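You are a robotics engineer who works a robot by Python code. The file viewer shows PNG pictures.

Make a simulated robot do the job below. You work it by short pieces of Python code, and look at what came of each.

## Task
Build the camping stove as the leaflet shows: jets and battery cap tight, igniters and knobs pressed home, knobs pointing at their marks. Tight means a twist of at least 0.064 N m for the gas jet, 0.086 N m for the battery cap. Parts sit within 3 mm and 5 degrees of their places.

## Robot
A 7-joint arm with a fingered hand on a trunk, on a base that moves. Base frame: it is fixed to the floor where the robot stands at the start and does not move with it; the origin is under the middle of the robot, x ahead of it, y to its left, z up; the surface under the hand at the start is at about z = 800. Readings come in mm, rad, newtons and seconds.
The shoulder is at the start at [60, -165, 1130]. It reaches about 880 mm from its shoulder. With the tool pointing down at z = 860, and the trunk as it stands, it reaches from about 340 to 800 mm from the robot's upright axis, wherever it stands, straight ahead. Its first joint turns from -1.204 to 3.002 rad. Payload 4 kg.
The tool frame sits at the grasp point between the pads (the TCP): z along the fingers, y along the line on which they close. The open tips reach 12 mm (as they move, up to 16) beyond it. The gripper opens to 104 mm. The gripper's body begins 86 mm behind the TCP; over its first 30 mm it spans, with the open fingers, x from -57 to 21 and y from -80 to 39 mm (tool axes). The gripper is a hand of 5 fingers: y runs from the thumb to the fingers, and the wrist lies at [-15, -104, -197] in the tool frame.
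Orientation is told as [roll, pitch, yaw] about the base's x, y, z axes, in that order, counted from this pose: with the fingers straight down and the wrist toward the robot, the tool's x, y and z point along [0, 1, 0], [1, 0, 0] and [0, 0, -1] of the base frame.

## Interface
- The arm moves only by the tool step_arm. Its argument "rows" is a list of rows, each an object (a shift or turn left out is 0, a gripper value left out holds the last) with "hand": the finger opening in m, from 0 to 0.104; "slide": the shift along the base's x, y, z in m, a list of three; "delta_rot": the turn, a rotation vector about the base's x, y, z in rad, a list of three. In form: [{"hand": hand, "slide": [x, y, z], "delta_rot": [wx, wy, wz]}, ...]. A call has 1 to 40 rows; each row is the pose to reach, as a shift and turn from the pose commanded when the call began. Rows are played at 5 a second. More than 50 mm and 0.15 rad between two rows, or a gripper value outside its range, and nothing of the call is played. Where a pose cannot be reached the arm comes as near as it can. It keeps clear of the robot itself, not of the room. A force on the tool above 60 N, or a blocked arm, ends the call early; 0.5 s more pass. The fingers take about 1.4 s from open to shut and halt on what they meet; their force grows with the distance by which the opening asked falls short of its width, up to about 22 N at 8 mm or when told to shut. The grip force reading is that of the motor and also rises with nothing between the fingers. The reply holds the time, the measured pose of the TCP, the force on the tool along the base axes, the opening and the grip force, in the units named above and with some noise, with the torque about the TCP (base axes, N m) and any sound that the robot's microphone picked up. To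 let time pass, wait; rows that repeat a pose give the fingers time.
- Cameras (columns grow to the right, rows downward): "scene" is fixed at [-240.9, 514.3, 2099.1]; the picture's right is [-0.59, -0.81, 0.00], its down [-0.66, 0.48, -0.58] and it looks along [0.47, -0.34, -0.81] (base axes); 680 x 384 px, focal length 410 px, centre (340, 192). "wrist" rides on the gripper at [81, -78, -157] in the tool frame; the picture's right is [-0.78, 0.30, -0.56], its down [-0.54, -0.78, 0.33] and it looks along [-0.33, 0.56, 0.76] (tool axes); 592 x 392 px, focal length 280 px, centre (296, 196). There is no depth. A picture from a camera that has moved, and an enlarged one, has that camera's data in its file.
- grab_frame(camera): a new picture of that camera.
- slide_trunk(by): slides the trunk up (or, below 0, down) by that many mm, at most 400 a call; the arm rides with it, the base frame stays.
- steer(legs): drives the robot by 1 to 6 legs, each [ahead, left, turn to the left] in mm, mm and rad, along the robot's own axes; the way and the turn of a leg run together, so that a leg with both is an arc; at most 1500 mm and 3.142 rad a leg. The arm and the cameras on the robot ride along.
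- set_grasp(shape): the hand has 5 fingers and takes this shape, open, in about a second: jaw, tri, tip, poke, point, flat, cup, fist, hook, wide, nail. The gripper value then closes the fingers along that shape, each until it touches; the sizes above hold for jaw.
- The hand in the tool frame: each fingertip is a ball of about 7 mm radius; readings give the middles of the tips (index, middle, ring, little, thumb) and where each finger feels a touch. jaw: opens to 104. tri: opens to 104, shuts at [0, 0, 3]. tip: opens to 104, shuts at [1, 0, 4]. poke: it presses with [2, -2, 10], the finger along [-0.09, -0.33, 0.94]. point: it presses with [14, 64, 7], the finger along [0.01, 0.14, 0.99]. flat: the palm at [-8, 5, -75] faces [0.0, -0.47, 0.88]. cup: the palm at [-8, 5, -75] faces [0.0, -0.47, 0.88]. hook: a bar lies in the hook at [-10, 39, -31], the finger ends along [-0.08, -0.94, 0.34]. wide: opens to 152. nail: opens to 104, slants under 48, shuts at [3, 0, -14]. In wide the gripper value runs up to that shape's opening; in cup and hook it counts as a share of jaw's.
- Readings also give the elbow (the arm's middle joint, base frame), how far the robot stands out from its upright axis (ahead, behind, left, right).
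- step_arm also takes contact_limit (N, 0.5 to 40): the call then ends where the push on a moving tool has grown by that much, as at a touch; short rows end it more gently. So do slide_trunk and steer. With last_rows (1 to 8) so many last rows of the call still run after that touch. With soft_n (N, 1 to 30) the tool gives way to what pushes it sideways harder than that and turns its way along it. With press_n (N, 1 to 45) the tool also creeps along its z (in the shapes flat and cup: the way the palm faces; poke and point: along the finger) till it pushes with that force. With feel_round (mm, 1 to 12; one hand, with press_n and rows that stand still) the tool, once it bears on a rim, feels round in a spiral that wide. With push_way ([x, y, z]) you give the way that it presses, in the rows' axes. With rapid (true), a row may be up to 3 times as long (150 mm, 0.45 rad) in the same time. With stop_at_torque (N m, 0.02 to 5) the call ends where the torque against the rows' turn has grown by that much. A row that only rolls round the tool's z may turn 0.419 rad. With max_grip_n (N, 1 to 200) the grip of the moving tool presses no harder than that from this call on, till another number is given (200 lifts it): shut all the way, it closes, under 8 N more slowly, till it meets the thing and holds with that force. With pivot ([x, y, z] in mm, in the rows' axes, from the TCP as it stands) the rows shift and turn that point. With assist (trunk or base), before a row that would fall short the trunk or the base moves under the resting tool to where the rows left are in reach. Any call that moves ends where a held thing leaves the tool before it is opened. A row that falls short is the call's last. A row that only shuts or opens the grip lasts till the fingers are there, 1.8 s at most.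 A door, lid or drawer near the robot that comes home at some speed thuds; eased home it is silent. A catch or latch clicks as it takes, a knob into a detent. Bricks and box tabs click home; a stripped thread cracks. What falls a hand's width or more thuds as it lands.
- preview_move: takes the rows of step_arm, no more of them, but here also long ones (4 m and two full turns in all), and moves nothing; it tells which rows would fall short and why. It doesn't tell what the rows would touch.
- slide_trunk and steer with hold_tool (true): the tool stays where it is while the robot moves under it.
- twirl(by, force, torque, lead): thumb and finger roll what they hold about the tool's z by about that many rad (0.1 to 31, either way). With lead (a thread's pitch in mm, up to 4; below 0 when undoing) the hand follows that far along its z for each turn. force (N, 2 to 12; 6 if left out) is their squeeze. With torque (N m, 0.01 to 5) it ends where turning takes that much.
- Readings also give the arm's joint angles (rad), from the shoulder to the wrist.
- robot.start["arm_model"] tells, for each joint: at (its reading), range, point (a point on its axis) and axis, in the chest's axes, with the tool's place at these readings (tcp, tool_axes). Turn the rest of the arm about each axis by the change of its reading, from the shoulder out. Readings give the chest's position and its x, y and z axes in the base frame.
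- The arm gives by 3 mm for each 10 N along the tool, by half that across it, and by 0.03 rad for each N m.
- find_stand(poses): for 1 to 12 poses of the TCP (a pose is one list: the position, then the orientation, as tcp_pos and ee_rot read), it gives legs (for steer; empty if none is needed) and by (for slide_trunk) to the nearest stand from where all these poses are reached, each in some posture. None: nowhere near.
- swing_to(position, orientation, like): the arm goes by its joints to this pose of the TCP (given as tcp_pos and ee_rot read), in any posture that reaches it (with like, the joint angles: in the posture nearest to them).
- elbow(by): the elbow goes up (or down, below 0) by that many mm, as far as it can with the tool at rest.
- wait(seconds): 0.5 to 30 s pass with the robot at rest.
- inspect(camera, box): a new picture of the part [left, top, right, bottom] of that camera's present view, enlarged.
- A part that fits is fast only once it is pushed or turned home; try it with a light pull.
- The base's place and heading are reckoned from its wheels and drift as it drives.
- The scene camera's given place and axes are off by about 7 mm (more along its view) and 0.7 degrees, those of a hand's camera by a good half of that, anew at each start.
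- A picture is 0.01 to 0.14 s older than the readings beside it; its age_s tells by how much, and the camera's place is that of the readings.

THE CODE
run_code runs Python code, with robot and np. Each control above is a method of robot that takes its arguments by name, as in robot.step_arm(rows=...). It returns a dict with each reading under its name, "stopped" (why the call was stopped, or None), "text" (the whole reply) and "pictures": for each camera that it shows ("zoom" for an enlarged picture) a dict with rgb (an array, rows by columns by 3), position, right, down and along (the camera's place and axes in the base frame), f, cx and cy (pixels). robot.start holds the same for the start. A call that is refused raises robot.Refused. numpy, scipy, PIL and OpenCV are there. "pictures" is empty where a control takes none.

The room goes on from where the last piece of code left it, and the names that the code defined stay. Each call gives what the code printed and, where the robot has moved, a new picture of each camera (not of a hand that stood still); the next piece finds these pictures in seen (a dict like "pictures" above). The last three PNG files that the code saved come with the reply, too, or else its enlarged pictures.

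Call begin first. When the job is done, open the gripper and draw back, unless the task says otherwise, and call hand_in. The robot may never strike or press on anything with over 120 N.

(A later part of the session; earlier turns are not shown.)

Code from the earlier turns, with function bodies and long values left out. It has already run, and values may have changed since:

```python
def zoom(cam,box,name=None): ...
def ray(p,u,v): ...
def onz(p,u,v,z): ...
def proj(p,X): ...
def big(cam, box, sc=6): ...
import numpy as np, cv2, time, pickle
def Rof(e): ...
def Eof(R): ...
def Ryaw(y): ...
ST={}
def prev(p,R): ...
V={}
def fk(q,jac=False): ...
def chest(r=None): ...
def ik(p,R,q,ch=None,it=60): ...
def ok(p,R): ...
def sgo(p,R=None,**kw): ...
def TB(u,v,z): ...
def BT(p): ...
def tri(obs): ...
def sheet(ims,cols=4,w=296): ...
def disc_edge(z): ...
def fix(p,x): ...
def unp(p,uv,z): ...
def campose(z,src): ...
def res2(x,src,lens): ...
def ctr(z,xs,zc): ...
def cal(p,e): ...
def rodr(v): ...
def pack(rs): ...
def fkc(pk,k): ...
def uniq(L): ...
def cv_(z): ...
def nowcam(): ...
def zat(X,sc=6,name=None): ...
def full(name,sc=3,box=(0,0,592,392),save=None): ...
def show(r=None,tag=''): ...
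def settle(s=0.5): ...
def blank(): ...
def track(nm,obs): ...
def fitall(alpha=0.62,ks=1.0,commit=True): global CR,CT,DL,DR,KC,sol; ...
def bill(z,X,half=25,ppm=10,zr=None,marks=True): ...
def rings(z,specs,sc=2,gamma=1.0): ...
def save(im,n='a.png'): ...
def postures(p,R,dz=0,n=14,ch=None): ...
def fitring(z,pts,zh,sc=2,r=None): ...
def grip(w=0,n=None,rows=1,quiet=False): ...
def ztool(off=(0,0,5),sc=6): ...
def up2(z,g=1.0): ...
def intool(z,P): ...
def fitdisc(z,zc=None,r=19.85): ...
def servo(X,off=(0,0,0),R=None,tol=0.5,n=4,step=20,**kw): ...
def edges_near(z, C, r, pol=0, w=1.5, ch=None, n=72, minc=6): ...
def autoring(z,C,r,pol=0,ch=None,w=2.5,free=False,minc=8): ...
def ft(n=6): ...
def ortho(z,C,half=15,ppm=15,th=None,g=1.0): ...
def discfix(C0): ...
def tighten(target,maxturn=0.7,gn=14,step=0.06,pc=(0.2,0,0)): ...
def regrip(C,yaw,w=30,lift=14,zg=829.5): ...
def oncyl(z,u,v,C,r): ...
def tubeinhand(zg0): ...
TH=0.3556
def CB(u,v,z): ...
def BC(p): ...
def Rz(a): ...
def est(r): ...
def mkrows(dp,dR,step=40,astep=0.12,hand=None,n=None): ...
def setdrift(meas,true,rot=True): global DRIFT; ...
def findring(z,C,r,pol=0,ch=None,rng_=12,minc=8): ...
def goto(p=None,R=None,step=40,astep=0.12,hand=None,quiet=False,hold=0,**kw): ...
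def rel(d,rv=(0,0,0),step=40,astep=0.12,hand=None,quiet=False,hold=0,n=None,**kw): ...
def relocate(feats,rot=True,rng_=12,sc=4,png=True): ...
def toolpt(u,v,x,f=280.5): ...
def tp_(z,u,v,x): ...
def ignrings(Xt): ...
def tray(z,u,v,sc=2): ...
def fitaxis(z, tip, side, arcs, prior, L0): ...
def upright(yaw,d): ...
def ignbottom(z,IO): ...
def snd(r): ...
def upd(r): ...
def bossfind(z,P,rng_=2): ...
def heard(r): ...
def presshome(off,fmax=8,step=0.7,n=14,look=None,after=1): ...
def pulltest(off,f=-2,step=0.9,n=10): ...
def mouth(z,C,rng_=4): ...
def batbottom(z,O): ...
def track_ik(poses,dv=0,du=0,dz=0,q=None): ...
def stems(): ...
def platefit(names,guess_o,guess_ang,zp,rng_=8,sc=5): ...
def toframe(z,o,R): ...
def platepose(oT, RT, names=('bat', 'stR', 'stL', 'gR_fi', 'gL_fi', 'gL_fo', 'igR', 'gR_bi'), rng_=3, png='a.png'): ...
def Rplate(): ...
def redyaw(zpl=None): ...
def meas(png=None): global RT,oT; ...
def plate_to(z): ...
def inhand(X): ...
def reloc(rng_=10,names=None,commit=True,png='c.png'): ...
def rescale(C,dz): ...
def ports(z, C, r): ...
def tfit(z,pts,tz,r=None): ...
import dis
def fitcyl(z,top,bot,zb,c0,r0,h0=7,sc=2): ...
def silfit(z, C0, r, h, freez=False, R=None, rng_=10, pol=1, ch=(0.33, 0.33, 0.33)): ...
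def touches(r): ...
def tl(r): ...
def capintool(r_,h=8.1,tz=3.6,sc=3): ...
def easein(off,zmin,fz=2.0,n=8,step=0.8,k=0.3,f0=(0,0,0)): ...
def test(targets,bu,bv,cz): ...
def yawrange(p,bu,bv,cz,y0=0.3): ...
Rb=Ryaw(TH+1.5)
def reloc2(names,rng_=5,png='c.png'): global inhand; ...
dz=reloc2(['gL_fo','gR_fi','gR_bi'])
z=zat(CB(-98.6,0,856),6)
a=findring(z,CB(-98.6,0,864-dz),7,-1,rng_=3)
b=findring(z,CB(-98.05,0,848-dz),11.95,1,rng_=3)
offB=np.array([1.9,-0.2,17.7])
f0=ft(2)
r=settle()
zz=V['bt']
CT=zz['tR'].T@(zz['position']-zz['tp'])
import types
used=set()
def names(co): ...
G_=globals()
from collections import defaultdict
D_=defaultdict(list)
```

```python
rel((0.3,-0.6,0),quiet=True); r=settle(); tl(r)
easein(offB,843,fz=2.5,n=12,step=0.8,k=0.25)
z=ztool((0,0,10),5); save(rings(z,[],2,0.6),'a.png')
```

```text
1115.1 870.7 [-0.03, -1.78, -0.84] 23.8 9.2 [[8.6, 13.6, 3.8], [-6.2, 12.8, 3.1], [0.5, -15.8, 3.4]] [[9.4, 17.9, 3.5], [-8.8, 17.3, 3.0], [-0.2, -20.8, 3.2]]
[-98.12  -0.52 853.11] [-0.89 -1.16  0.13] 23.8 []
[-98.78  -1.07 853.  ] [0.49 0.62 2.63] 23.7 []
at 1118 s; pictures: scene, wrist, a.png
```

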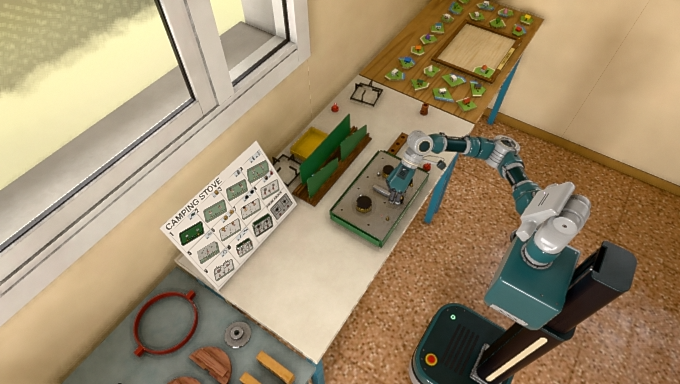

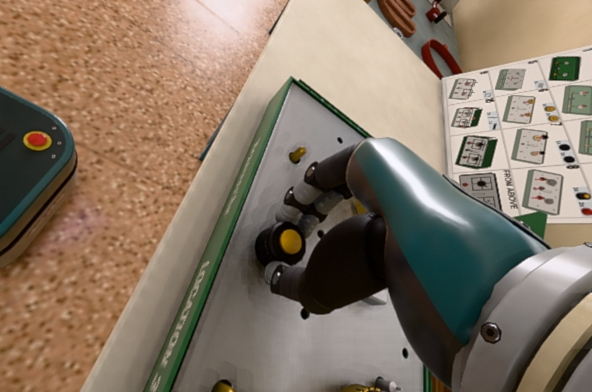

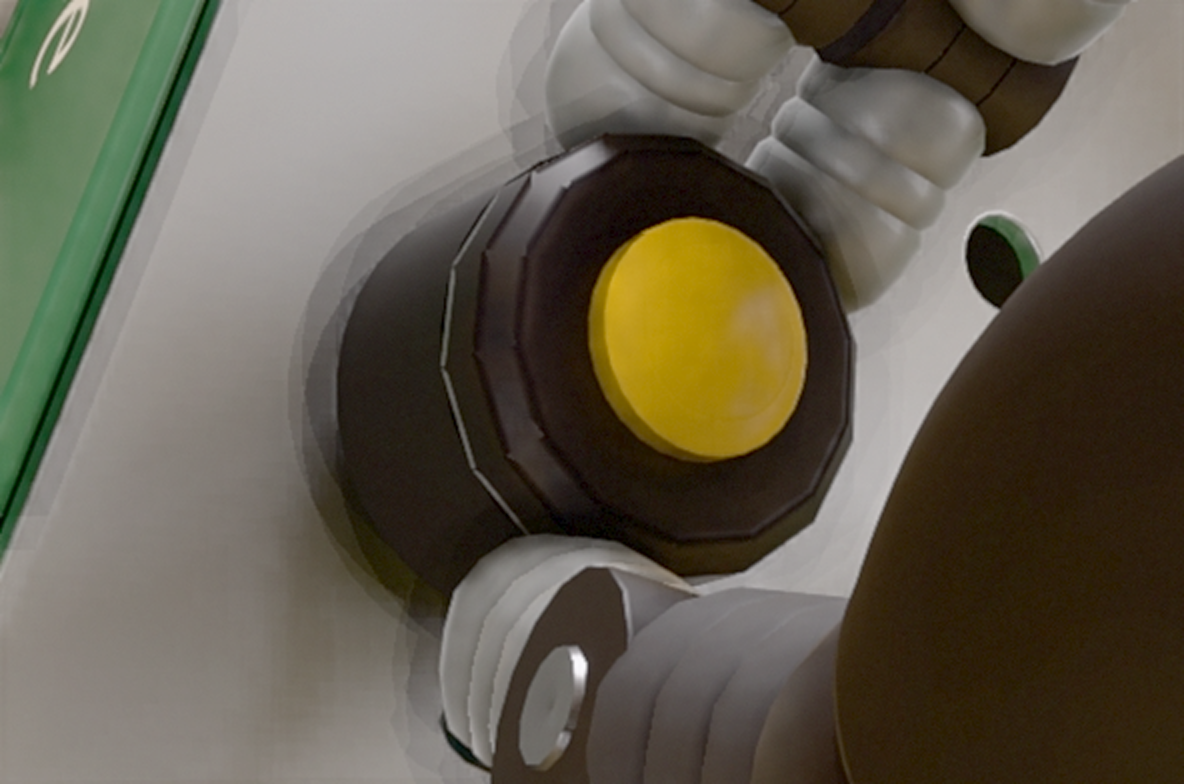

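```python
def screw(total,step=0.2,pitch=2.5,pc=(1.9,-0.2,0),tmax=0.07,fz=1.2,off=None):
    tot=0
    while tot<total-1e-6:
        f=np.array(ST['r']['mean force']); d=np.r_[np.clip(f[:2]*0.15,-0.5,0.5),np.clip((f[2]-fz)*0.15,-0.5,0.4)-pitch*step/6.283]
        r=rel(d,(0,0,-step),astep=0.11,quiet=True,pivot=list(ST['R']@np.array(pc,float))); h=heard(r); tot+=step
        r=settle(); h+=heard(r); T_=np.array(r['torque'])
        if T_[2]>tmax*0.8: T_=ft(3)[1]
        print(round(Eof(ST['R'])[2]-TH,2),BC(ST['p']+ST['R']@offB).round(1),r['mean force'],T_.round(3),r['gripper_force'],h)
        if T_[2]>tmax or np.linalg.norm(r['mean force'])>7: return True
    return False
screw(1.6)
z=ztool((0,0,10),5); save(rings(z,[],2,0.6),'a.png')
```

```text
1.3 [-98.3  -0.7 854.3] [0.76, -0.23, 1.94] [0.01 0.02 0.01] 8.1 []
1.09 [-98.   -1.2 853.6] [0.27, -0.58, 1.62] [ 0.03  0.03 -0.01] 6.9 []
0.89 [-98.3  -1.5 853.7] [0.1, -0.34, 1.06] [-0.01 -0.02  0.01] 5.7 []
0.7 [-98.2  -0.9 853.4] [0.54, -1.39, 0.68] [-0.01  0.03  0.04] 5.9 []
0.49 [-98.1  -1.1 854.4] [-1.26, 0.41, 1.83] [ 0.04 -0.02  0.02] 6.3 []
0.29 [-99.   -1.7 853.8] [1.61, 0.5, 1.23] [ 0.01 -0.01  0.01] 7.9 []
0.1 [-99.7  -1.7 853.3] [0.82, 1.9, -0.01] [ 0.03  0.05 -0.03] 6.3 []
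-0.1 [-98.6  -1.2 853.3] [-1.18, 0.53, 0.33] [-0.01 -0.01 -0.01] 6.1 []
at 1128 s; pictures: scene, wrist, a.png
```

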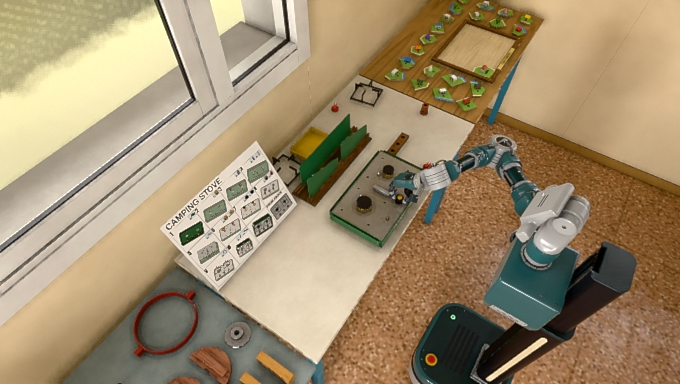

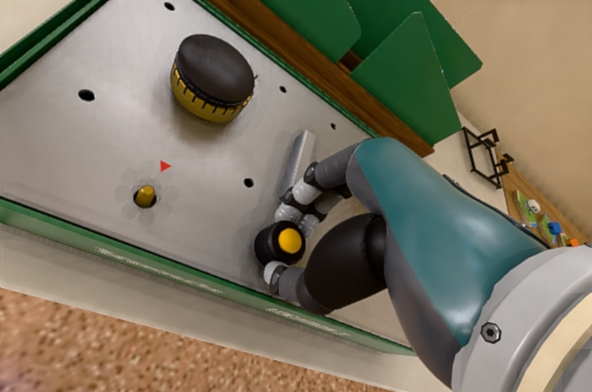

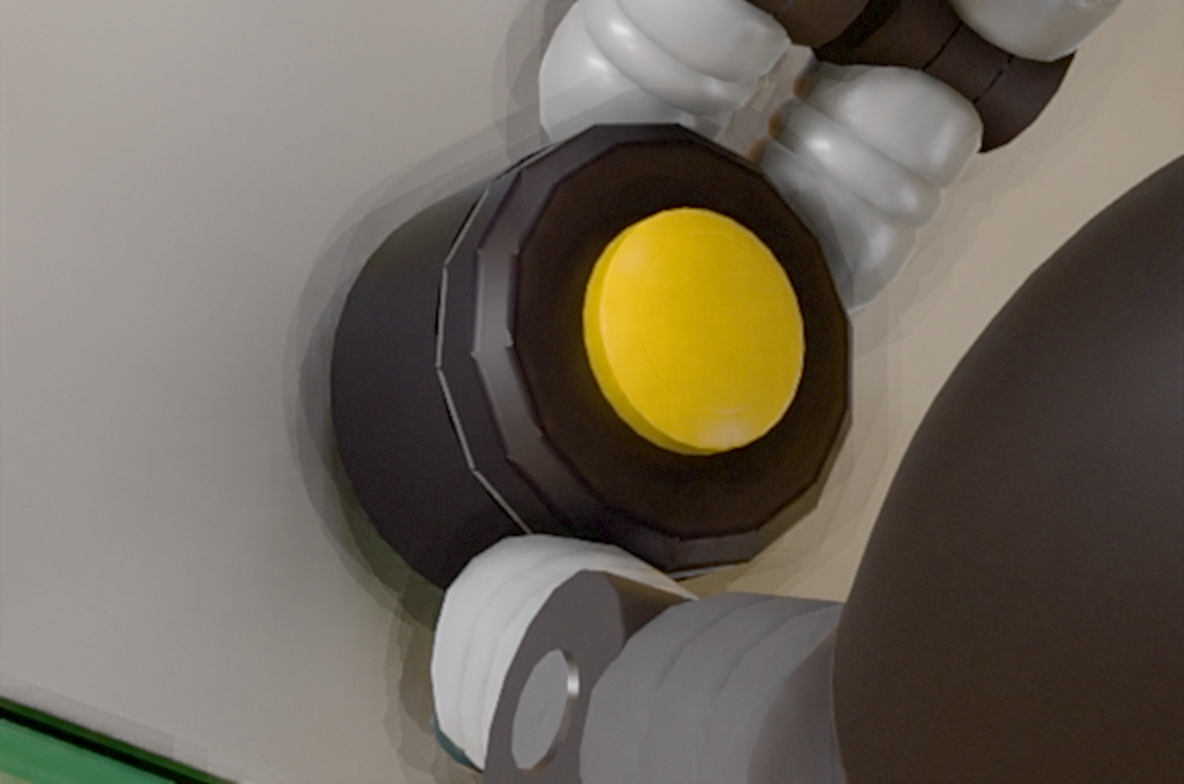

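```python
for y in (-0.7,-1.0,-1.3): print(y,ok(ST['p'],Ryaw(TH+y)))
print(ST['r']['joint angles'],ST['r']["joints allow a turn about the tool's z of"])
```

```text
-0.7 True
-1.0 True
-1.3 True
Traceback (most recent call last):
  File "code184", line 2, in <module>
    print(ST['r']['joint angles'],ST['r']["joints allow a turn about the tool's z of"])
                                  ~~~~~~~^^^^^^^^^^^^^^^^^^^^^^^^^^^^^^^^^^^^^^^^^^^^^
KeyError: "joints allow a turn about the tool's z of"
at 1128 s; pictures: scene, wrist
```

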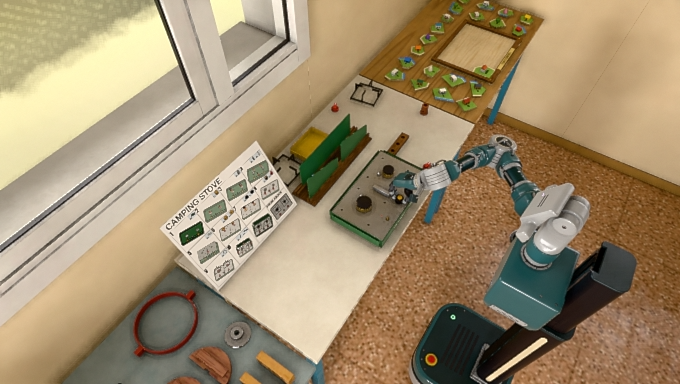

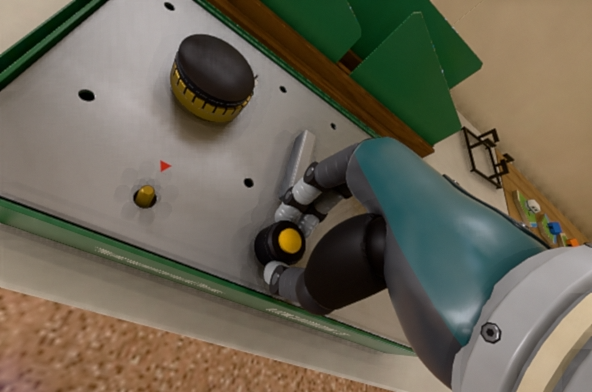

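```python
screw(1.2,pitch=2.0)
print(ST['r']['joint angles'])
z=ztool((0,0,10),5); save(rings(z,[],1,0.6),'a.png')
```

```text
-0.3 [-99.2  -1.1 852.6] [0.59, -0.42, -1.1] [-0.01  0.    0.02] 6.1 []
-0.51 [-98.7  -0.4 852. ] [0.35, -1.6, 0.28] [ 0.01 -0.06  0.03] 6.1 []
-0.7 [-99.3  -0.9 849.9] [-0.33, -1.32, 0.6] [ 0.   -0.01  0.03] 6.5 []
-0.9 [-99.5  -0.4 849.5] [-0.54, -0.21, -1.57] [ 0.02 -0.02 -0.02] 5.9 []
-1.11 [-99.6  -1.1 849.1] [-0.68, -0.25, -0.54] [0.01 0.04 0.01] 6.2 []
-1.3 [-100.4   -0.3  849. ] [-1.03, -0.11, 0.01] [ 0.01 -0.01 -0.01] 6.0 []
[1.625, 0.583, -1.698, 1.901, 1.239, -2.018, 2.553]
at 1136 s; pictures: scene, wrist, a.png
```

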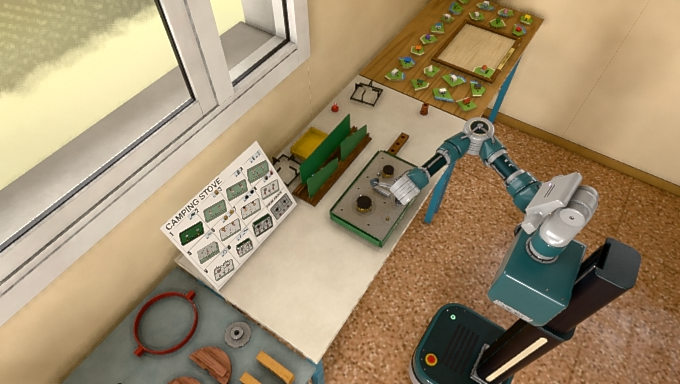

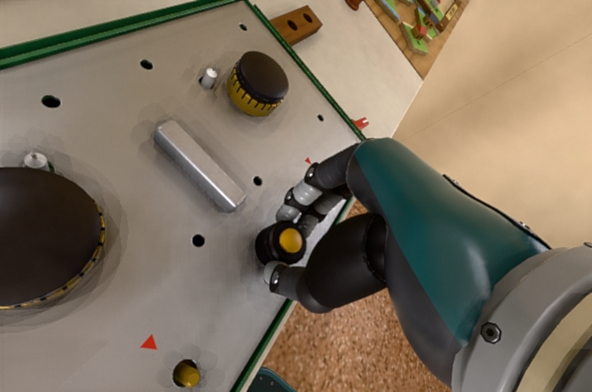

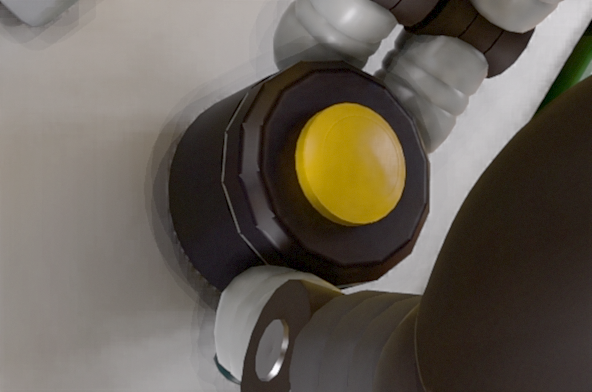

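```python
grip(44,quiet=True); rel((0,0,30),step=10,quiet=True)
Rb=Ryaw(TH+0.5)
sgo(CB(-90,-25,905),Rb,quiet=True); settle()
dz=reloc(5,png=None)
z=zat(CB(-98.3,0,862),6); V['bcs']=z
a=findring(z,CB(-98.3,0,875-dz),8.0,-1,[.7,.7,0],rng_=5); print(BC(a[0]),a[1:])
save(rings(z,[(a[0],a[1]),(CB(-98.3,0,848-dz),15,(255,0,255))],2,0.6),'a.png')
```

```text
['gL_fo', 'gL_fi', 'gL_bo', 'gL_bi', 'gR_fo', 'gR_fi'] dz 1.43
drift [ 7.08 -9.8  -7.27] res [ 0.02  0.12  0.08 -0.07 -0.02  0.06 -0.14 -0.06 -0.02  0.05  0.07 -0.1 ]
[-98.02   0.11 873.57] (np.float64(8.09), 59)
at 1143 s; pictures: scene, wrist, a.png
```

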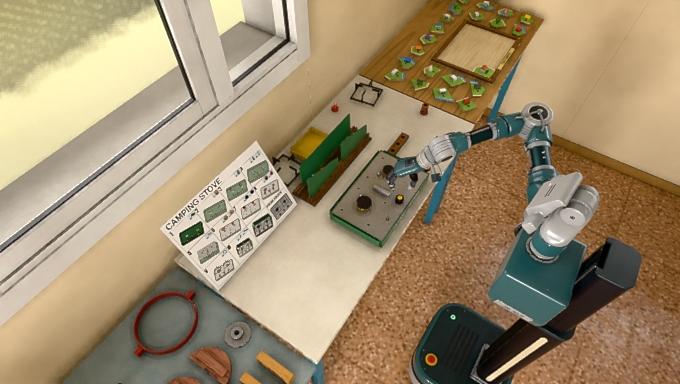

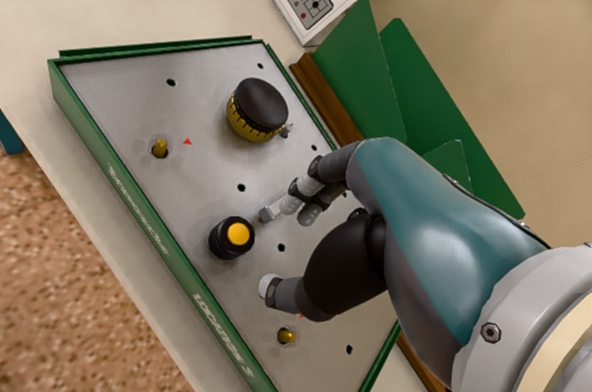

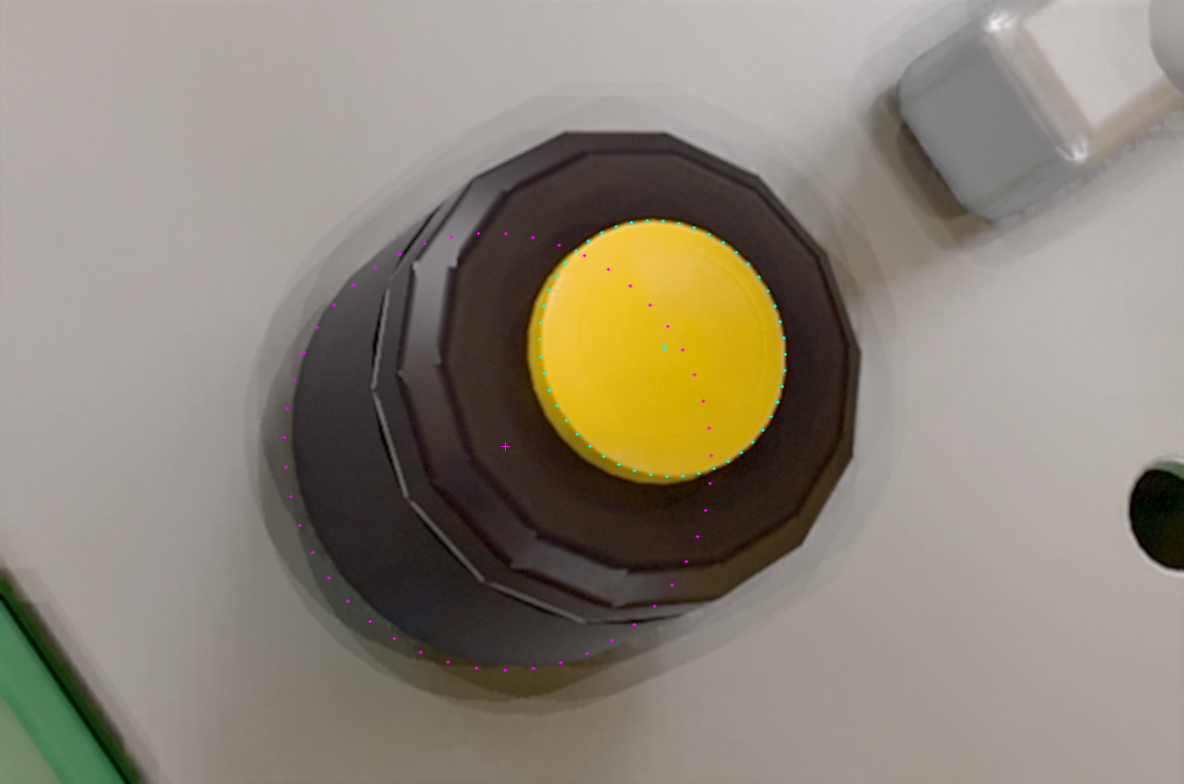

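```python
def regripB(yaw,zc):
    Rb=Ryaw(TH+yaw)
    sgo(CB(-98.2,0,893),Rb,quiet=True); settle()
    z=ztool((0,0,20),6); a=findring(z,CB(-98.2,0,zc+9.5),8.0,-1,[.7,.7,0],rng_=4); print('top',BC(a[0]),a[1:])
    Cx=a[0] if a[2]>40 else CB(-98.2,0,0)
    servo((Cx[0],Cx[1],zc),(1.5,-0.2,3.6),Rb,n=3,step=6,contact_limit=2)
    r=grip(0,10,quiet=True); r=settle(); tl(r)
regripB(1.4,865.5-2)
done=screw(2.2,step=0.2,pitch=2.5,fz=0.3)
```

```text
top [-97.3    1.29 873.  ] (np.float64(8.11), 67)
servo 1 err [ 0.37 -0.08  0.99] rot [ 4.1  -2.54 -3.65] mrad
1149.4 866.1 [0.24, 0.28, 0.07] 23.0 6.6 [[7.5, 14.3, 4.2], [-4.5, 11.0, 4.9], [-0.5, -15.1, 2.3]] [[9.5, 17.7, 3.6], [-9.1, 15.0, 4.3], [0.3, -21.9, 3.0]]
1.2 [-97.7   0.8 848.8] [1.48, -0.84, -0.11] [-0.01  0.02  0.03] 6.5 []
1.01 [-97.2   0.2 848.2] [1.14, 0.11, -0.15] [-0.01  0.01  0.01] 7.0 []
0.8 [-96.8  -0.  848.3] [0.75, -1.11, 0.1] [0.01 0.   0.04] 7.4 []
0.6 [-97.6   1.3 847.8] [1.08, -1.23, 1.24] [ 0.03 -0.04  0.  ] 8.2 []
0.4 [-97.    0.4 848.3] [0.16, -0.95, -0.02] [ 0.01  0.01 -0.01] 6.6 []
0.2 [-96.9  -0.4 847.8] [-0.03, -1.84, 0.59] [-0.02 -0.02 -0.01] 6.8 []
0.0 [-98.   -0.9 846.8] [0.21, -1.38, -0.06] [0.   0.   0.01] 6.9 []
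-0.2 [-98.5  -1.1 847.1] [1.29, -1.05, -0.56] [ 0.03 -0.02  0.  ] 6.6 []
-0.4 [-98.4  -1.  847.4] [-0.8, -1.28, 1.16] [-0.02 -0.07 -0.04] 6.7 []
-0.6 [-98.6  -1.6 847.1] [-0.63, -1.78, -0.27] [-0.02 -0.02  0.01] 7.4 []
-0.8 [-98.9  -2.2 847.5] [-2.18, -1.55, 1.67] [ 0.01 -0.01 -0.02] 10.0 []
at 1164 s; pictures: scene, wrist, 2403_zoom.png
```

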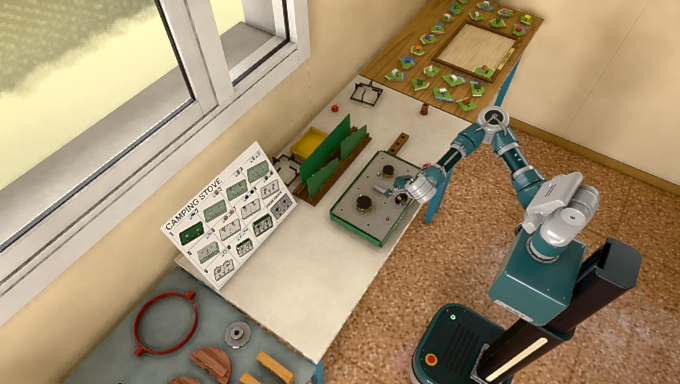

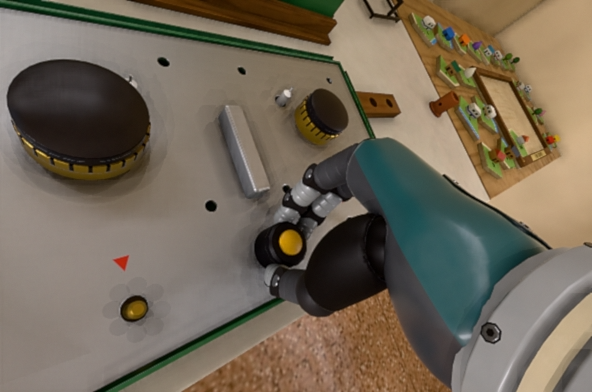

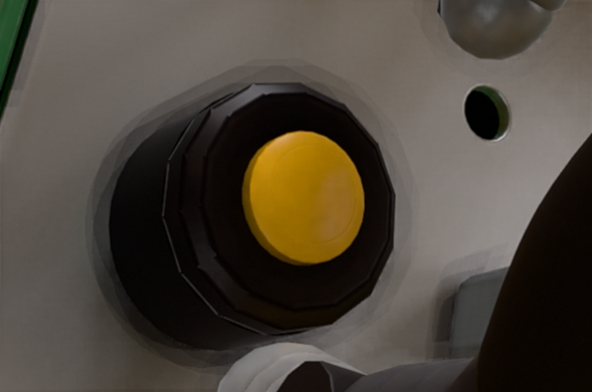

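```python
def bcheck(yaw=0.5):
    grip(44,quiet=True); rel((0,0,30),step=10,quiet=True)
    sgo(CB(-90,-25,905),Ryaw(TH+yaw),quiet=True); settle()
    dz=reloc(5,png=None)
    z=zat(CB(-98.3,0,862),6)
    out=[]
    for zh in (871,873,875):
        a=findring(z,CB(-98.3,0,zh-dz),8.0,-1,[.7,.7,0],rng_=3); out.append((zh,BC(a[0])[:2].round(2),a[1]))
    print(out)
    save(rings(z,[(a[0],a[1]),(CB(-98.3,0,848-dz),15,(255,0,255))],1,0.6),'a.png'); return dz
dz=bcheck()
regripB(1.4,864.5-2)
done=screw(2.0,step=0.2,pitch=2.0,fz=0.3,pc=(1.0,-0.8,0))
```

```text
['gL_fo', 'gL_fi', 'gL_bo', 'gL_bi', 'gR_fo'] dz 2.95
drift [  7.2  -10.06  -7.22] res [ 0.03  0.09  0.12 -0.11 -0.02  0.09 -0.14 -0.08  0.    0.01]
[(871, array([-96.22,  -0.09]), np.float64(8.22)), (873, array([-97.24,  -0.04]), np.float64(8.15)), (875, array([-98.24,   0.02]), np.float64(8.07))]
top [-97.46   0.71 872.  ] (np.float64(8.09), 67)
servo 2 err [-0.08  0.57 -0.32] rot [-1.05 -7.1   1.99] mrad
1178.5 866.5 [0.81, 0.7, 0.25] 23.9 7.2 [[6.9, 13.3, 4.6], [-6.7, 11.4, 3.1], [1.1, -17.2, 2.7]] [[8.5, 17.1, 3.7], [-7.9, 16.9, 3.3], [-0.1, -21.8, 3.1]]
1.21 [-98.2   1.4 848.6] [1.01, 1.42, 0.96] [0.03 0.03 0.01] 7.0 []
1.0 [-97.4   1.  848.8] [0.1, -0.44, 0.94] [0.   0.   0.01] 6.6 []
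0.8 [-97.    1.3 850.3] [-0.11, -1.34, -0.44] [-0.01  0.    0.03] 6.7 []
0.6 [-97.   -0.7 849.8] [-0.05, -0.75, 0.31] [-0.03 -0.01  0.02] 6.6 []
0.4 [-97.2   0.3 849.1] [-0.51, -1.38, 0.84] [0.   0.02 0.  ] 6.1 []
0.2 [-97.2   0.2 848.5] [1.06, -1.49, 0.45] [-0.05  0.02 -0.02] 8.9 []
-0.0 [-97.6  -0.4 847.7] [-1.22, -2.1, 1.14] [-0.03  0.01 -0.02] 9.9 []
-0.2 [-97.8  -0.7 847.7] [0.64, -2.44, -0.3] [-0.01 -0.02  0.02] 10.7 []
-0.4 [-97.9  -0.9 847.7] [0.61, -1.88, 0.08] [-0.02  0.    0.03] 10.1 []
-0.6 [-98.1  -1.5 848.1] [-1.42, -1.71, -0.09] [-0.02  0.02  0.04] 10.2 []
at 1192 s; pictures: scene, wrist, a.png
```

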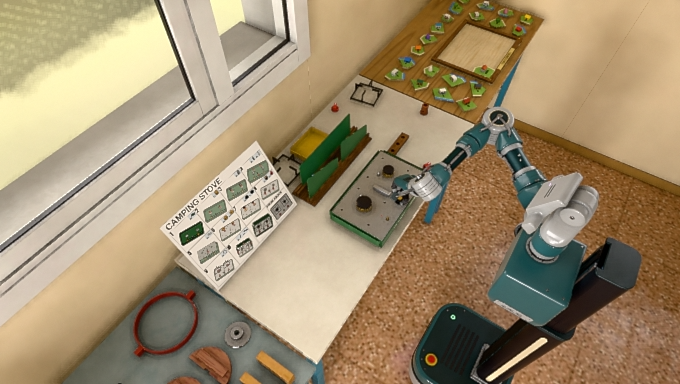

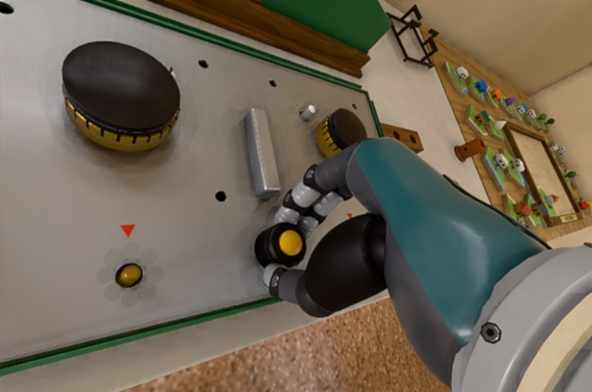

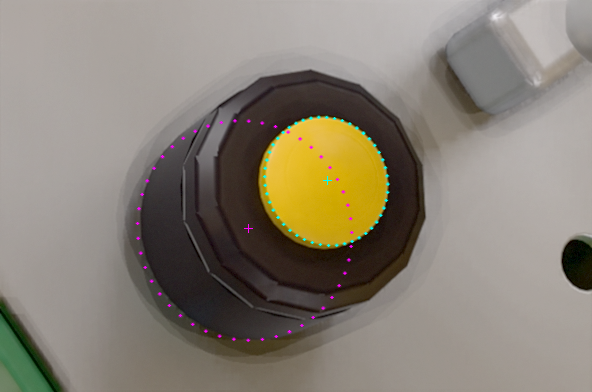

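```python
dz=bcheck()
regripB(1.4,864.5-2)
done=screw(2.2,step=0.2,pitch=2.0,fz=0.3,pc=(1.0,-0.8,0))
```

```text
['gL_fo', 'gL_fi', 'gL_bo', 'gL_bi', 'gR_fo'] dz 1.33
drift [  6.56 -10.43  -8.75] res [-0.03 -0.09  0.02 -0.1   0.06  0.12  0.01  0.01 -0.06  0.06]
[(871, array([-96.63,   0.1 ]), np.float64(8.19)), (873, array([-97.64,   0.15]), np.float64(8.11)), (875, array([-98.67,   0.18]), np.float64(8.03))]
top [-97.71   0.74 872.  ] (np.float64(8.1), 68)
servo 2 err [ 0.46 -0.24 -0.25] rot [-1.33 -3.15  0.3 ] mrad
1208.4 866.2 [-0.38, 0.05, 0.21] 21.9 7.1 [[7.5, 12.9, 4.2], [-5.9, 10.4, 4.3], [1.2, -16.1, 2.0]] [[9.2, 18.3, 3.8], [-7.9, 16.1, 4.2], [-0.4, -20.9, 2.9]]
1.2 [-98.    0.8 848.7] [-0.11, -1.04, -0.12] [0.02 0.05 0.03] 7.0 []
1.0 [-97.6  -0.4 849.1] [-1.19, -0.39, -0.51] [0.04 0.   0.01] 7.1 []
0.8 [-98.3   0.6 848.5] [-0.5, -1.64, -0.83] [-0.02 -0.03  0.01] 9.4 []
0.6 [-97.8  -0.2 848.8] [-0.15, -1.7, -1.45] [ 0.01 -0.04  0.  ] 10.1 []
0.4 [-97.2  -0.5 848.9] [-0.09, -2.22, -0.6] [ 0.02 -0.02  0.01] 10.2 []
0.2 [-97.5  -1.1 848.7] [-1.43, -2.05, -0.22] [-0.01 -0.01  0.01] 10.4 []
0.01 [-98.   -0.6 850.2] [-1.65, -2.39, 0.09] [-0.01 -0.02  0.01] 10.2 []
-0.2 [-98.7  -2.  848.9] [-1.71, -2.14, 0.26] [-0.06  0.01  0.03] 10.1 []
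-0.4 [-99.1  -1.7 849.5] [-1.94, -2.19, 0.19] [-0.03 -0.02  0.03] 9.7 []
-0.6 [-99.3  -1.7 848.9] [-2.19, -2.66, -0.2] [ 0.01 -0.07 -0.05] 10.2 []
-0.8 [-99.6  -1.6 848.5] [-3.49, -0.49, -0.03] [-0.03 -0.01 -0.03] 9.6 []
at 1225 s; pictures: scene, wrist, a.png
```

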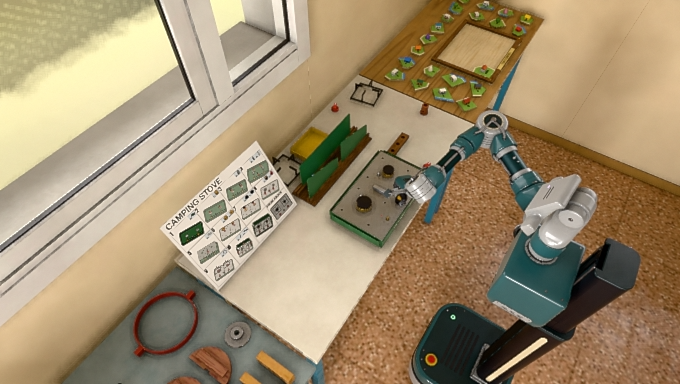

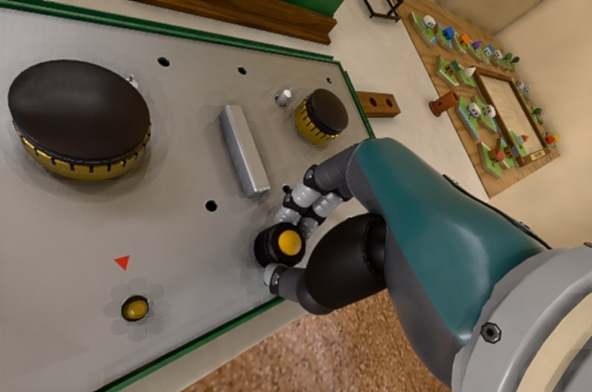

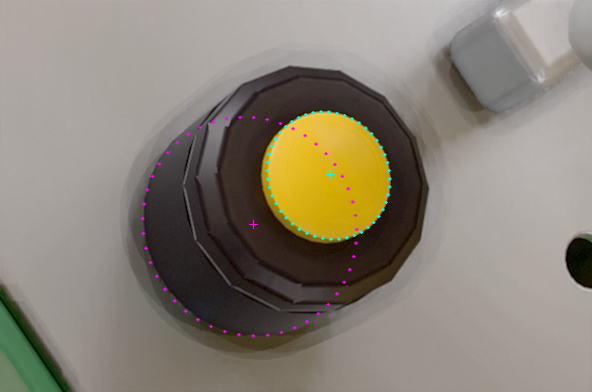

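```python
def screw(total,step=0.2,pitch=2.0,pc=(1.0,-0.8,0),tmax=0.06,fz=0.3,k=0.32):
    tot=0
    while tot<total-1e-6:
        f=np.array(ST['r']['mean force']); d=np.r_[np.clip(f[:2]*k,-0.8,0.8),np.clip((f[2]-fz)*0.15,-0.5,0.4)-pitch*step/6.283]
        r=rel(d,(0,0,-step),astep=0.11,quiet=True,pivot=list(ST['R']@np.array(pc,float))); h=heard(r); tot+=step
        r=settle(); h+=heard(r); T_=np.array(r['torque'])
        if T_[2]>tmax*0.8: T_=ft(3)[1]
        print(round(Eof(ST['R'])[2]-TH,2),BC(ST['p']+ST['R']@offB).round(1),r['mean force'],T_.round(3),r['gripper_force'],h)
        if T_[2]>tmax or np.linalg.norm(r['mean force'])>7: return True
    return False
dz=bcheck()
regripB(1.4,864-2)
done=screw(2.1,step=0.15)
```

```text
['gL_fo', 'gL_fi', 'gL_bo', 'gL_bi', 'gR_fo', 'gR_fi'] dz -1.73
drift [  6.25 -10.18  -7.52] res [-0.04 -0.12  0.   -0.15  0.08  0.17  0.06  0.03 -0.1   0.16 -0.01 -0.11]
[(871, array([-96.96,   0.09]), np.float64(8.17)), (873, array([-97.97,   0.13]), np.float64(8.08)), (875, array([-98.98,   0.17]), np.float64(8.0))]
top [-97.06   2.52 871.5 ] (np.float64(8.19), 67)
servo 2 err [ 0.3  -0.27 -0.86] rot [-4.53 -2.    4.32] mrad
1238.8 864.7 [0.25, 0.32, 0.48] 22.7 7.1 [[5.8, 11.1, 4.2], [-5.3, 8.8, 4.6], [0.1, -17.7, 2.5]] [[9.8, 16.4, 3.7], [-10.0, 13.1, 3.6], [-0.3, -24.2, 2.7]]
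1.25 [-97.8   2.6 847.2] [0.21, 0.82, -0.18] [-0.01  0.    0.02] 6.6 []
1.1 [-96.8   2.9 848. ] [0.73, -1.48, -0.37] [0.01 0.02 0.  ] 7.5 []
0.95 [-96.9   3.  847.7] [1.13, -2.11, 1.17] [-0.01  0.01  0.03] 10.2 []
0.8 [-97.6   2.1 846.8] [1.72, -0.81, -0.27] [0.03 0.02 0.01] 9.9 []
0.65 [-96.7   2.2 847.1] [-0.5, -0.97, 0.65] [-0.03 -0.01  0.01] 6.9 []
0.5 [-97.2   1.2 846.1] [0.49, -0.37, 0.2] [ 0.04 -0.07  0.  ] 7.3 []
0.35 [-96.    1.2 846.5] [-1.22, -0.52, 1.67] [ 0.09 -0.06  0.02] 6.9 []
0.2 [-96.7   0.8 845.3] [0.0, -0.49, 0.94] [ 0.05 -0.07  0.01] 6.8 []
0.05 [-96.9   0.6 845.7] [1.61, -1.52, -0.19] [ 0.   -0.05  0.02] 10.1 []
-0.1 [-96.6   0.3 845.3] [-0.22, -1.32, 0.26] [-0.05  0.   -0.01] 7.2 []
-0.25 [-97.2  -0.9 843.7] [-0.39, -1.86, 0.54] [-0.02  0.    0.02] 7.0 []
-0.4 [-96.8  -0.4 845. ] [-0.85, -0.75, 0.04] [-0.03 -0.02 -0.01] 6.7 []
-0.55 [-98.   -1.3 844.2] [1.51, -0.92, 1.27] [ 0.01 -0.03  0.02] 9.4 []
-0.7 [-97.8  -0.8 844.5] [-1.31, -0.46, 0.47] [ 0.02 -0.01  0.03] 7.4 []
at 1257 s; pictures: scene, wrist, a.png
```

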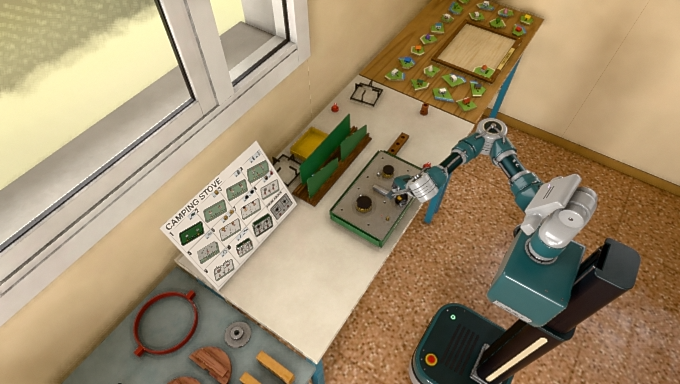

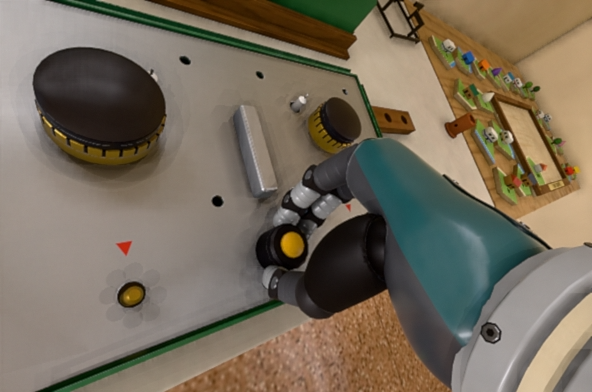

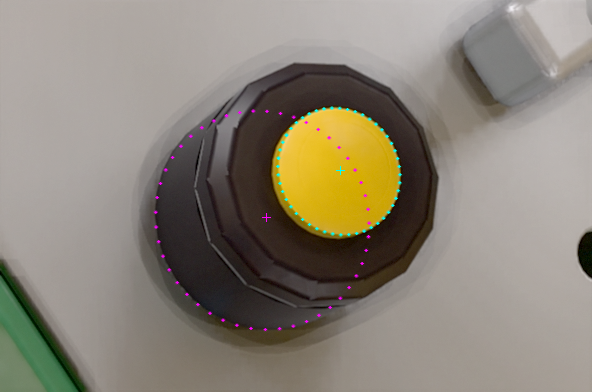

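```python
def regripB(yaw,ztop,dzc=9.0):
    Rb=Ryaw(TH+yaw)
    sgo(CB(-98.2,0,895),Rb,quiet=True); settle()
    dz=reloc2(['gL_fo','gR_fi','gR_bi','gR_fo','gL_fi'],png=None)
    z=ztool((0,0,20),6); a=findring(z,CB(-98.2,0,ztop-dz),8.03,-1,[.7,.7,0],rng_=4); print('top',BC(a[0]),a[1:])
    Cx=a[0] if a[2]>40 else CB(-98.2,0,0)
    servo((Cx[0],Cx[1],ztop-dzc-dz),(1.2,-0.4,3.6),Rb,n=3,step=6,contact_limit=2)
    r=grip(0,10,quiet=True); r=settle(); tl(r)
dz=bcheck()
regripB(1.3,873)
done=screw(2.1,step=0.15)
```

```text
['gL_fo', 'gL_fi', 'gL_bo', 'gL_bi', 'gR_fo', 'gR_fi'] dz 0.57
drift [  6.38 -10.44  -9.1 ] res [ 0.   -0.05  0.03 -0.1   0.06  0.14 -0.05  0.02 -0.06  0.1   0.02 -0.1 ]
[(871, array([-97.43,   0.26]), np.float64(8.15)), (873, array([-98.44,   0.3 ]), np.float64(8.07)), (875, array([-99.43,   0.33]), np.float64(7.99))]
['gL_fo', 'gR_bi', 'gL_fi'] dz 1.26
drift [  6.87 -10.74  -7.55] res [-0.08  0.13 -0.13 -0.01  0.22 -0.12]
top [-98.06   0.5  871.74] (np.float64(8.08), 66)
servo 2 err [-0.1   0.11  0.64] rot [ 4.74  1.19 -0.59] mrad
1271.1 864.8 [0.23, 1.03, -0.1] 24.2 7.4 [[6.7, 13.8, 3.9], [-4.6, 12.3, 4.2], [-0.7, -16.3, 1.6]] [[9.7, 16.9, 4.6], [-9.3, 15.4, 4.2], [-0.7, -23.3, 3.0]]
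1.15 [-98.5   1.6 847.7] [0.36, 0.88, 0.55] [ 0.04 -0.02  0.  ] 7.1 []
1.01 [-98.3   2.  847.3] [1.08, -1.9, -0.12] [ 0.   -0.01 -0.01] 10.6 []
0.85 [-97.6   0.7 847.4] [1.11, -1.19, 0.3] [ 0.03 -0.02  0.04] 6.9 []
0.7 [-97.3  -0.  847. ] [-1.09, -0.31, -0.35] [ 0.04 -0.03  0.04] 6.7 []
0.55 [-97.1   0.2 847.3] [1.59, -0.84, 0.28] [ 0.   -0.01  0.  ] 6.7 []
0.4 [-97.4  -0.3 847.3] [-0.59, -0.83, 0.07] [-0.04 -0.01 -0.01] 7.3 []
0.26 [-97.2  -0.1 846.8] [-1.08, -0.49, -0.14] [ 0.01 -0.01  0.  ] 6.6 []
0.1 [-98.   -0.4 847.1] [0.3, 0.03, -0.2] [ 0.02 -0.03  0.03] 6.9 []
-0.04 [-97.6  -0.7 847.1] [-0.92, -0.17, -0.14] [-0.01  0.05 -0.01] 7.1 []
-0.2 [-97.   -0.7 847.2] [0.16, 0.22, 0.08] [ 0.01 -0.01  0.  ] 6.6 []
-0.35 [-97.7  -1.  846.9] [0.86, -0.03, 0.09] [0.02 0.01 0.  ] 7.2 []
-0.5 [-98.1  -0.7 846.1] [-1.69, -0.92, 0.11] [-0.02 -0.02  0.03] 6.8 []
-0.65 [-98.4  -1.2 845.3] [0.39, -1.82, 0.6] [-0.01 -0.07  0.  ] 10.4 []
-0.79 [-98.6  -1.4 845.9] [-0.78, -0.65, 0.3] [-0.03  0.01  0.04] 7.0 []
at 1289 s; pictures: scene, wrist, a.png
```

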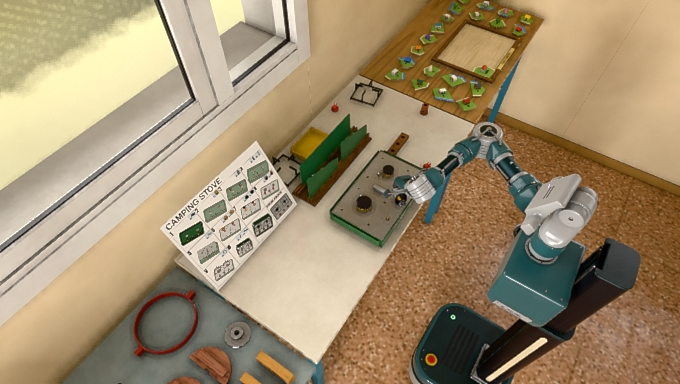

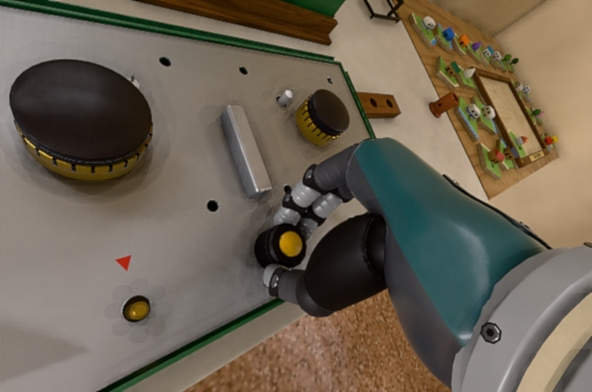

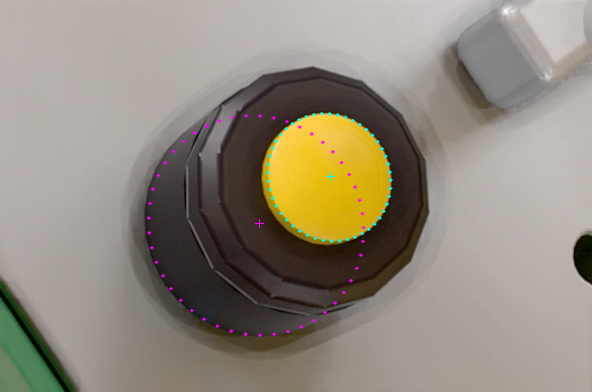

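```python
dz=bcheck()
regripB(1.3,872.2)
done=screw(2.0,step=0.1)
```

```text
['gL_fo', 'gL_fi', 'gL_bo', 'gL_bi', 'gR_fo', 'gR_fi'] dz 0.34
drift [  5.71 -10.32  -7.9 ] res [-0.06 -0.16 -0.01 -0.14  0.12  0.2   0.06  0.02 -0.1   0.18 -0.01 -0.1 ]
[(871, array([-97.76,   0.22]), np.float64(8.12)), (873, array([-98.78,   0.27]), np.float64(8.04)), (875, array([-99.78,   0.31]), np.float64(7.96))]
['gL_fo', 'gR_bi', 'gL_fi'] dz 2.51
drift [  6.69 -10.46  -6.85] res [-0.1   0.13 -0.14 -0.02  0.24 -0.11]
top [-97.86   0.6  869.69] (np.float64(8.09), 67)
servo 2 err [ 0.12  0.11 -0.81] rot [-0.36 -1.97 -1.88] mrad
1303.4 864.2 [-0.6, 0.61, 0.05] 24.0 6.9 [[6.9, 11.8, 3.0], [-6.9, 11.4, 3.3], [1.6, -17.1, 2.9]] [[8.6, 16.8, 4.5], [-9.6, 16.0, 4.1], [0.2, -22.5, 3.3]]
1.21 [-98.8   1.8 846.7] [-1.64, 0.64, -0.12] [0.02 0.03 0.01] 7.0 []
1.1 [-98.9   1.  846.9] [-0.23, 1.36, -0.48] [0.01 0.01 0.01] 6.9 []
1.01 [-98.6   2.4 847.8] [0.11, -0.8, -0.1] [-0.   -0.    0.01] 7.2 []
0.9 [-98.2   0.8 847.3] [1.67, 0.21, -0.31] [ 0.07 -0.02 -0.01] 7.6 []
0.81 [-98.1   1.5 847.2] [0.11, -0.34, 0.34] [ 0.05 -0.02  0.01] 6.5 []
0.71 [-97.6   1.4 848. ] [-0.44, 1.25, -0.26] [ 0.01 -0.02  0.  ] 7.2 []
0.6 [-97.9   1.1 846.7] [0.31, -1.25, 0.0] [ 0.   -0.04  0.02] 7.0 []
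0.5 [-96.9   1.  847.5] [-0.25, -0.53, 0.12] [ 0.03  0.01 -0.02] 6.8 []
0.4 [-97.8   0.6 846.7] [0.43, 0.85, 0.13] [-0.01  0.   -0.03] 7.4 []
0.31 [-97.4   1.2 846.7] [-0.34, -0.4, 1.3] [ 0.03 -0.04  0.02] 8.4 []
0.2 [-97.3   1.  846.9] [0.6, -0.91, 0.16] [-0.03 -0.01 -0.03] 7.2 []
0.11 [-96.9   0.5 845.3] [-0.34, -1.73, 0.69] [ 0.   -0.01  0.04] 6.8 []
0.0 [-97.6   0.2 844.5] [1.65, -0.19, 1.02] [ 0.02 -0.05  0.04] 8.9 []
-0.09 [-96.8  -0.3 845. ] [0.48, -0.5, -0.31] [-0.02  0.01  0.02] 6.6 []
-0.2 [-97.   -0.1 844.7] [-1.23, -0.71, 0.23] [ 0.02 -0.01  0.01] 7.0 []
-0.3 [-97.1  -1.1 844.2] [-1.29, -0.62, -0.05] [-0.01 -0.04  0.  ] 6.6 []
-0.4 [-98.   -0.4 846.7] [0.83, -0.28, 0.18] [ 0.02 -0.03  0.  ] 7.9 []
-0.5 [-97.6  -0.6 847. ] [0.74, -0.42, -0.1] [-0.02  0.   -0.02] 7.1 []
-0.59 [-97.9  -0.3 846.4] [-0.38, -0.64, -0.2] [-0.01  0.    0.01] 6.8 []
-0.69 [-98.5  -1.7 844.1] [-1.41, -0.16, 1.57] [-0.01 -0.02  0.01] 10.0 []
at 1327 s; pictures: scene, wrist, a.png
```

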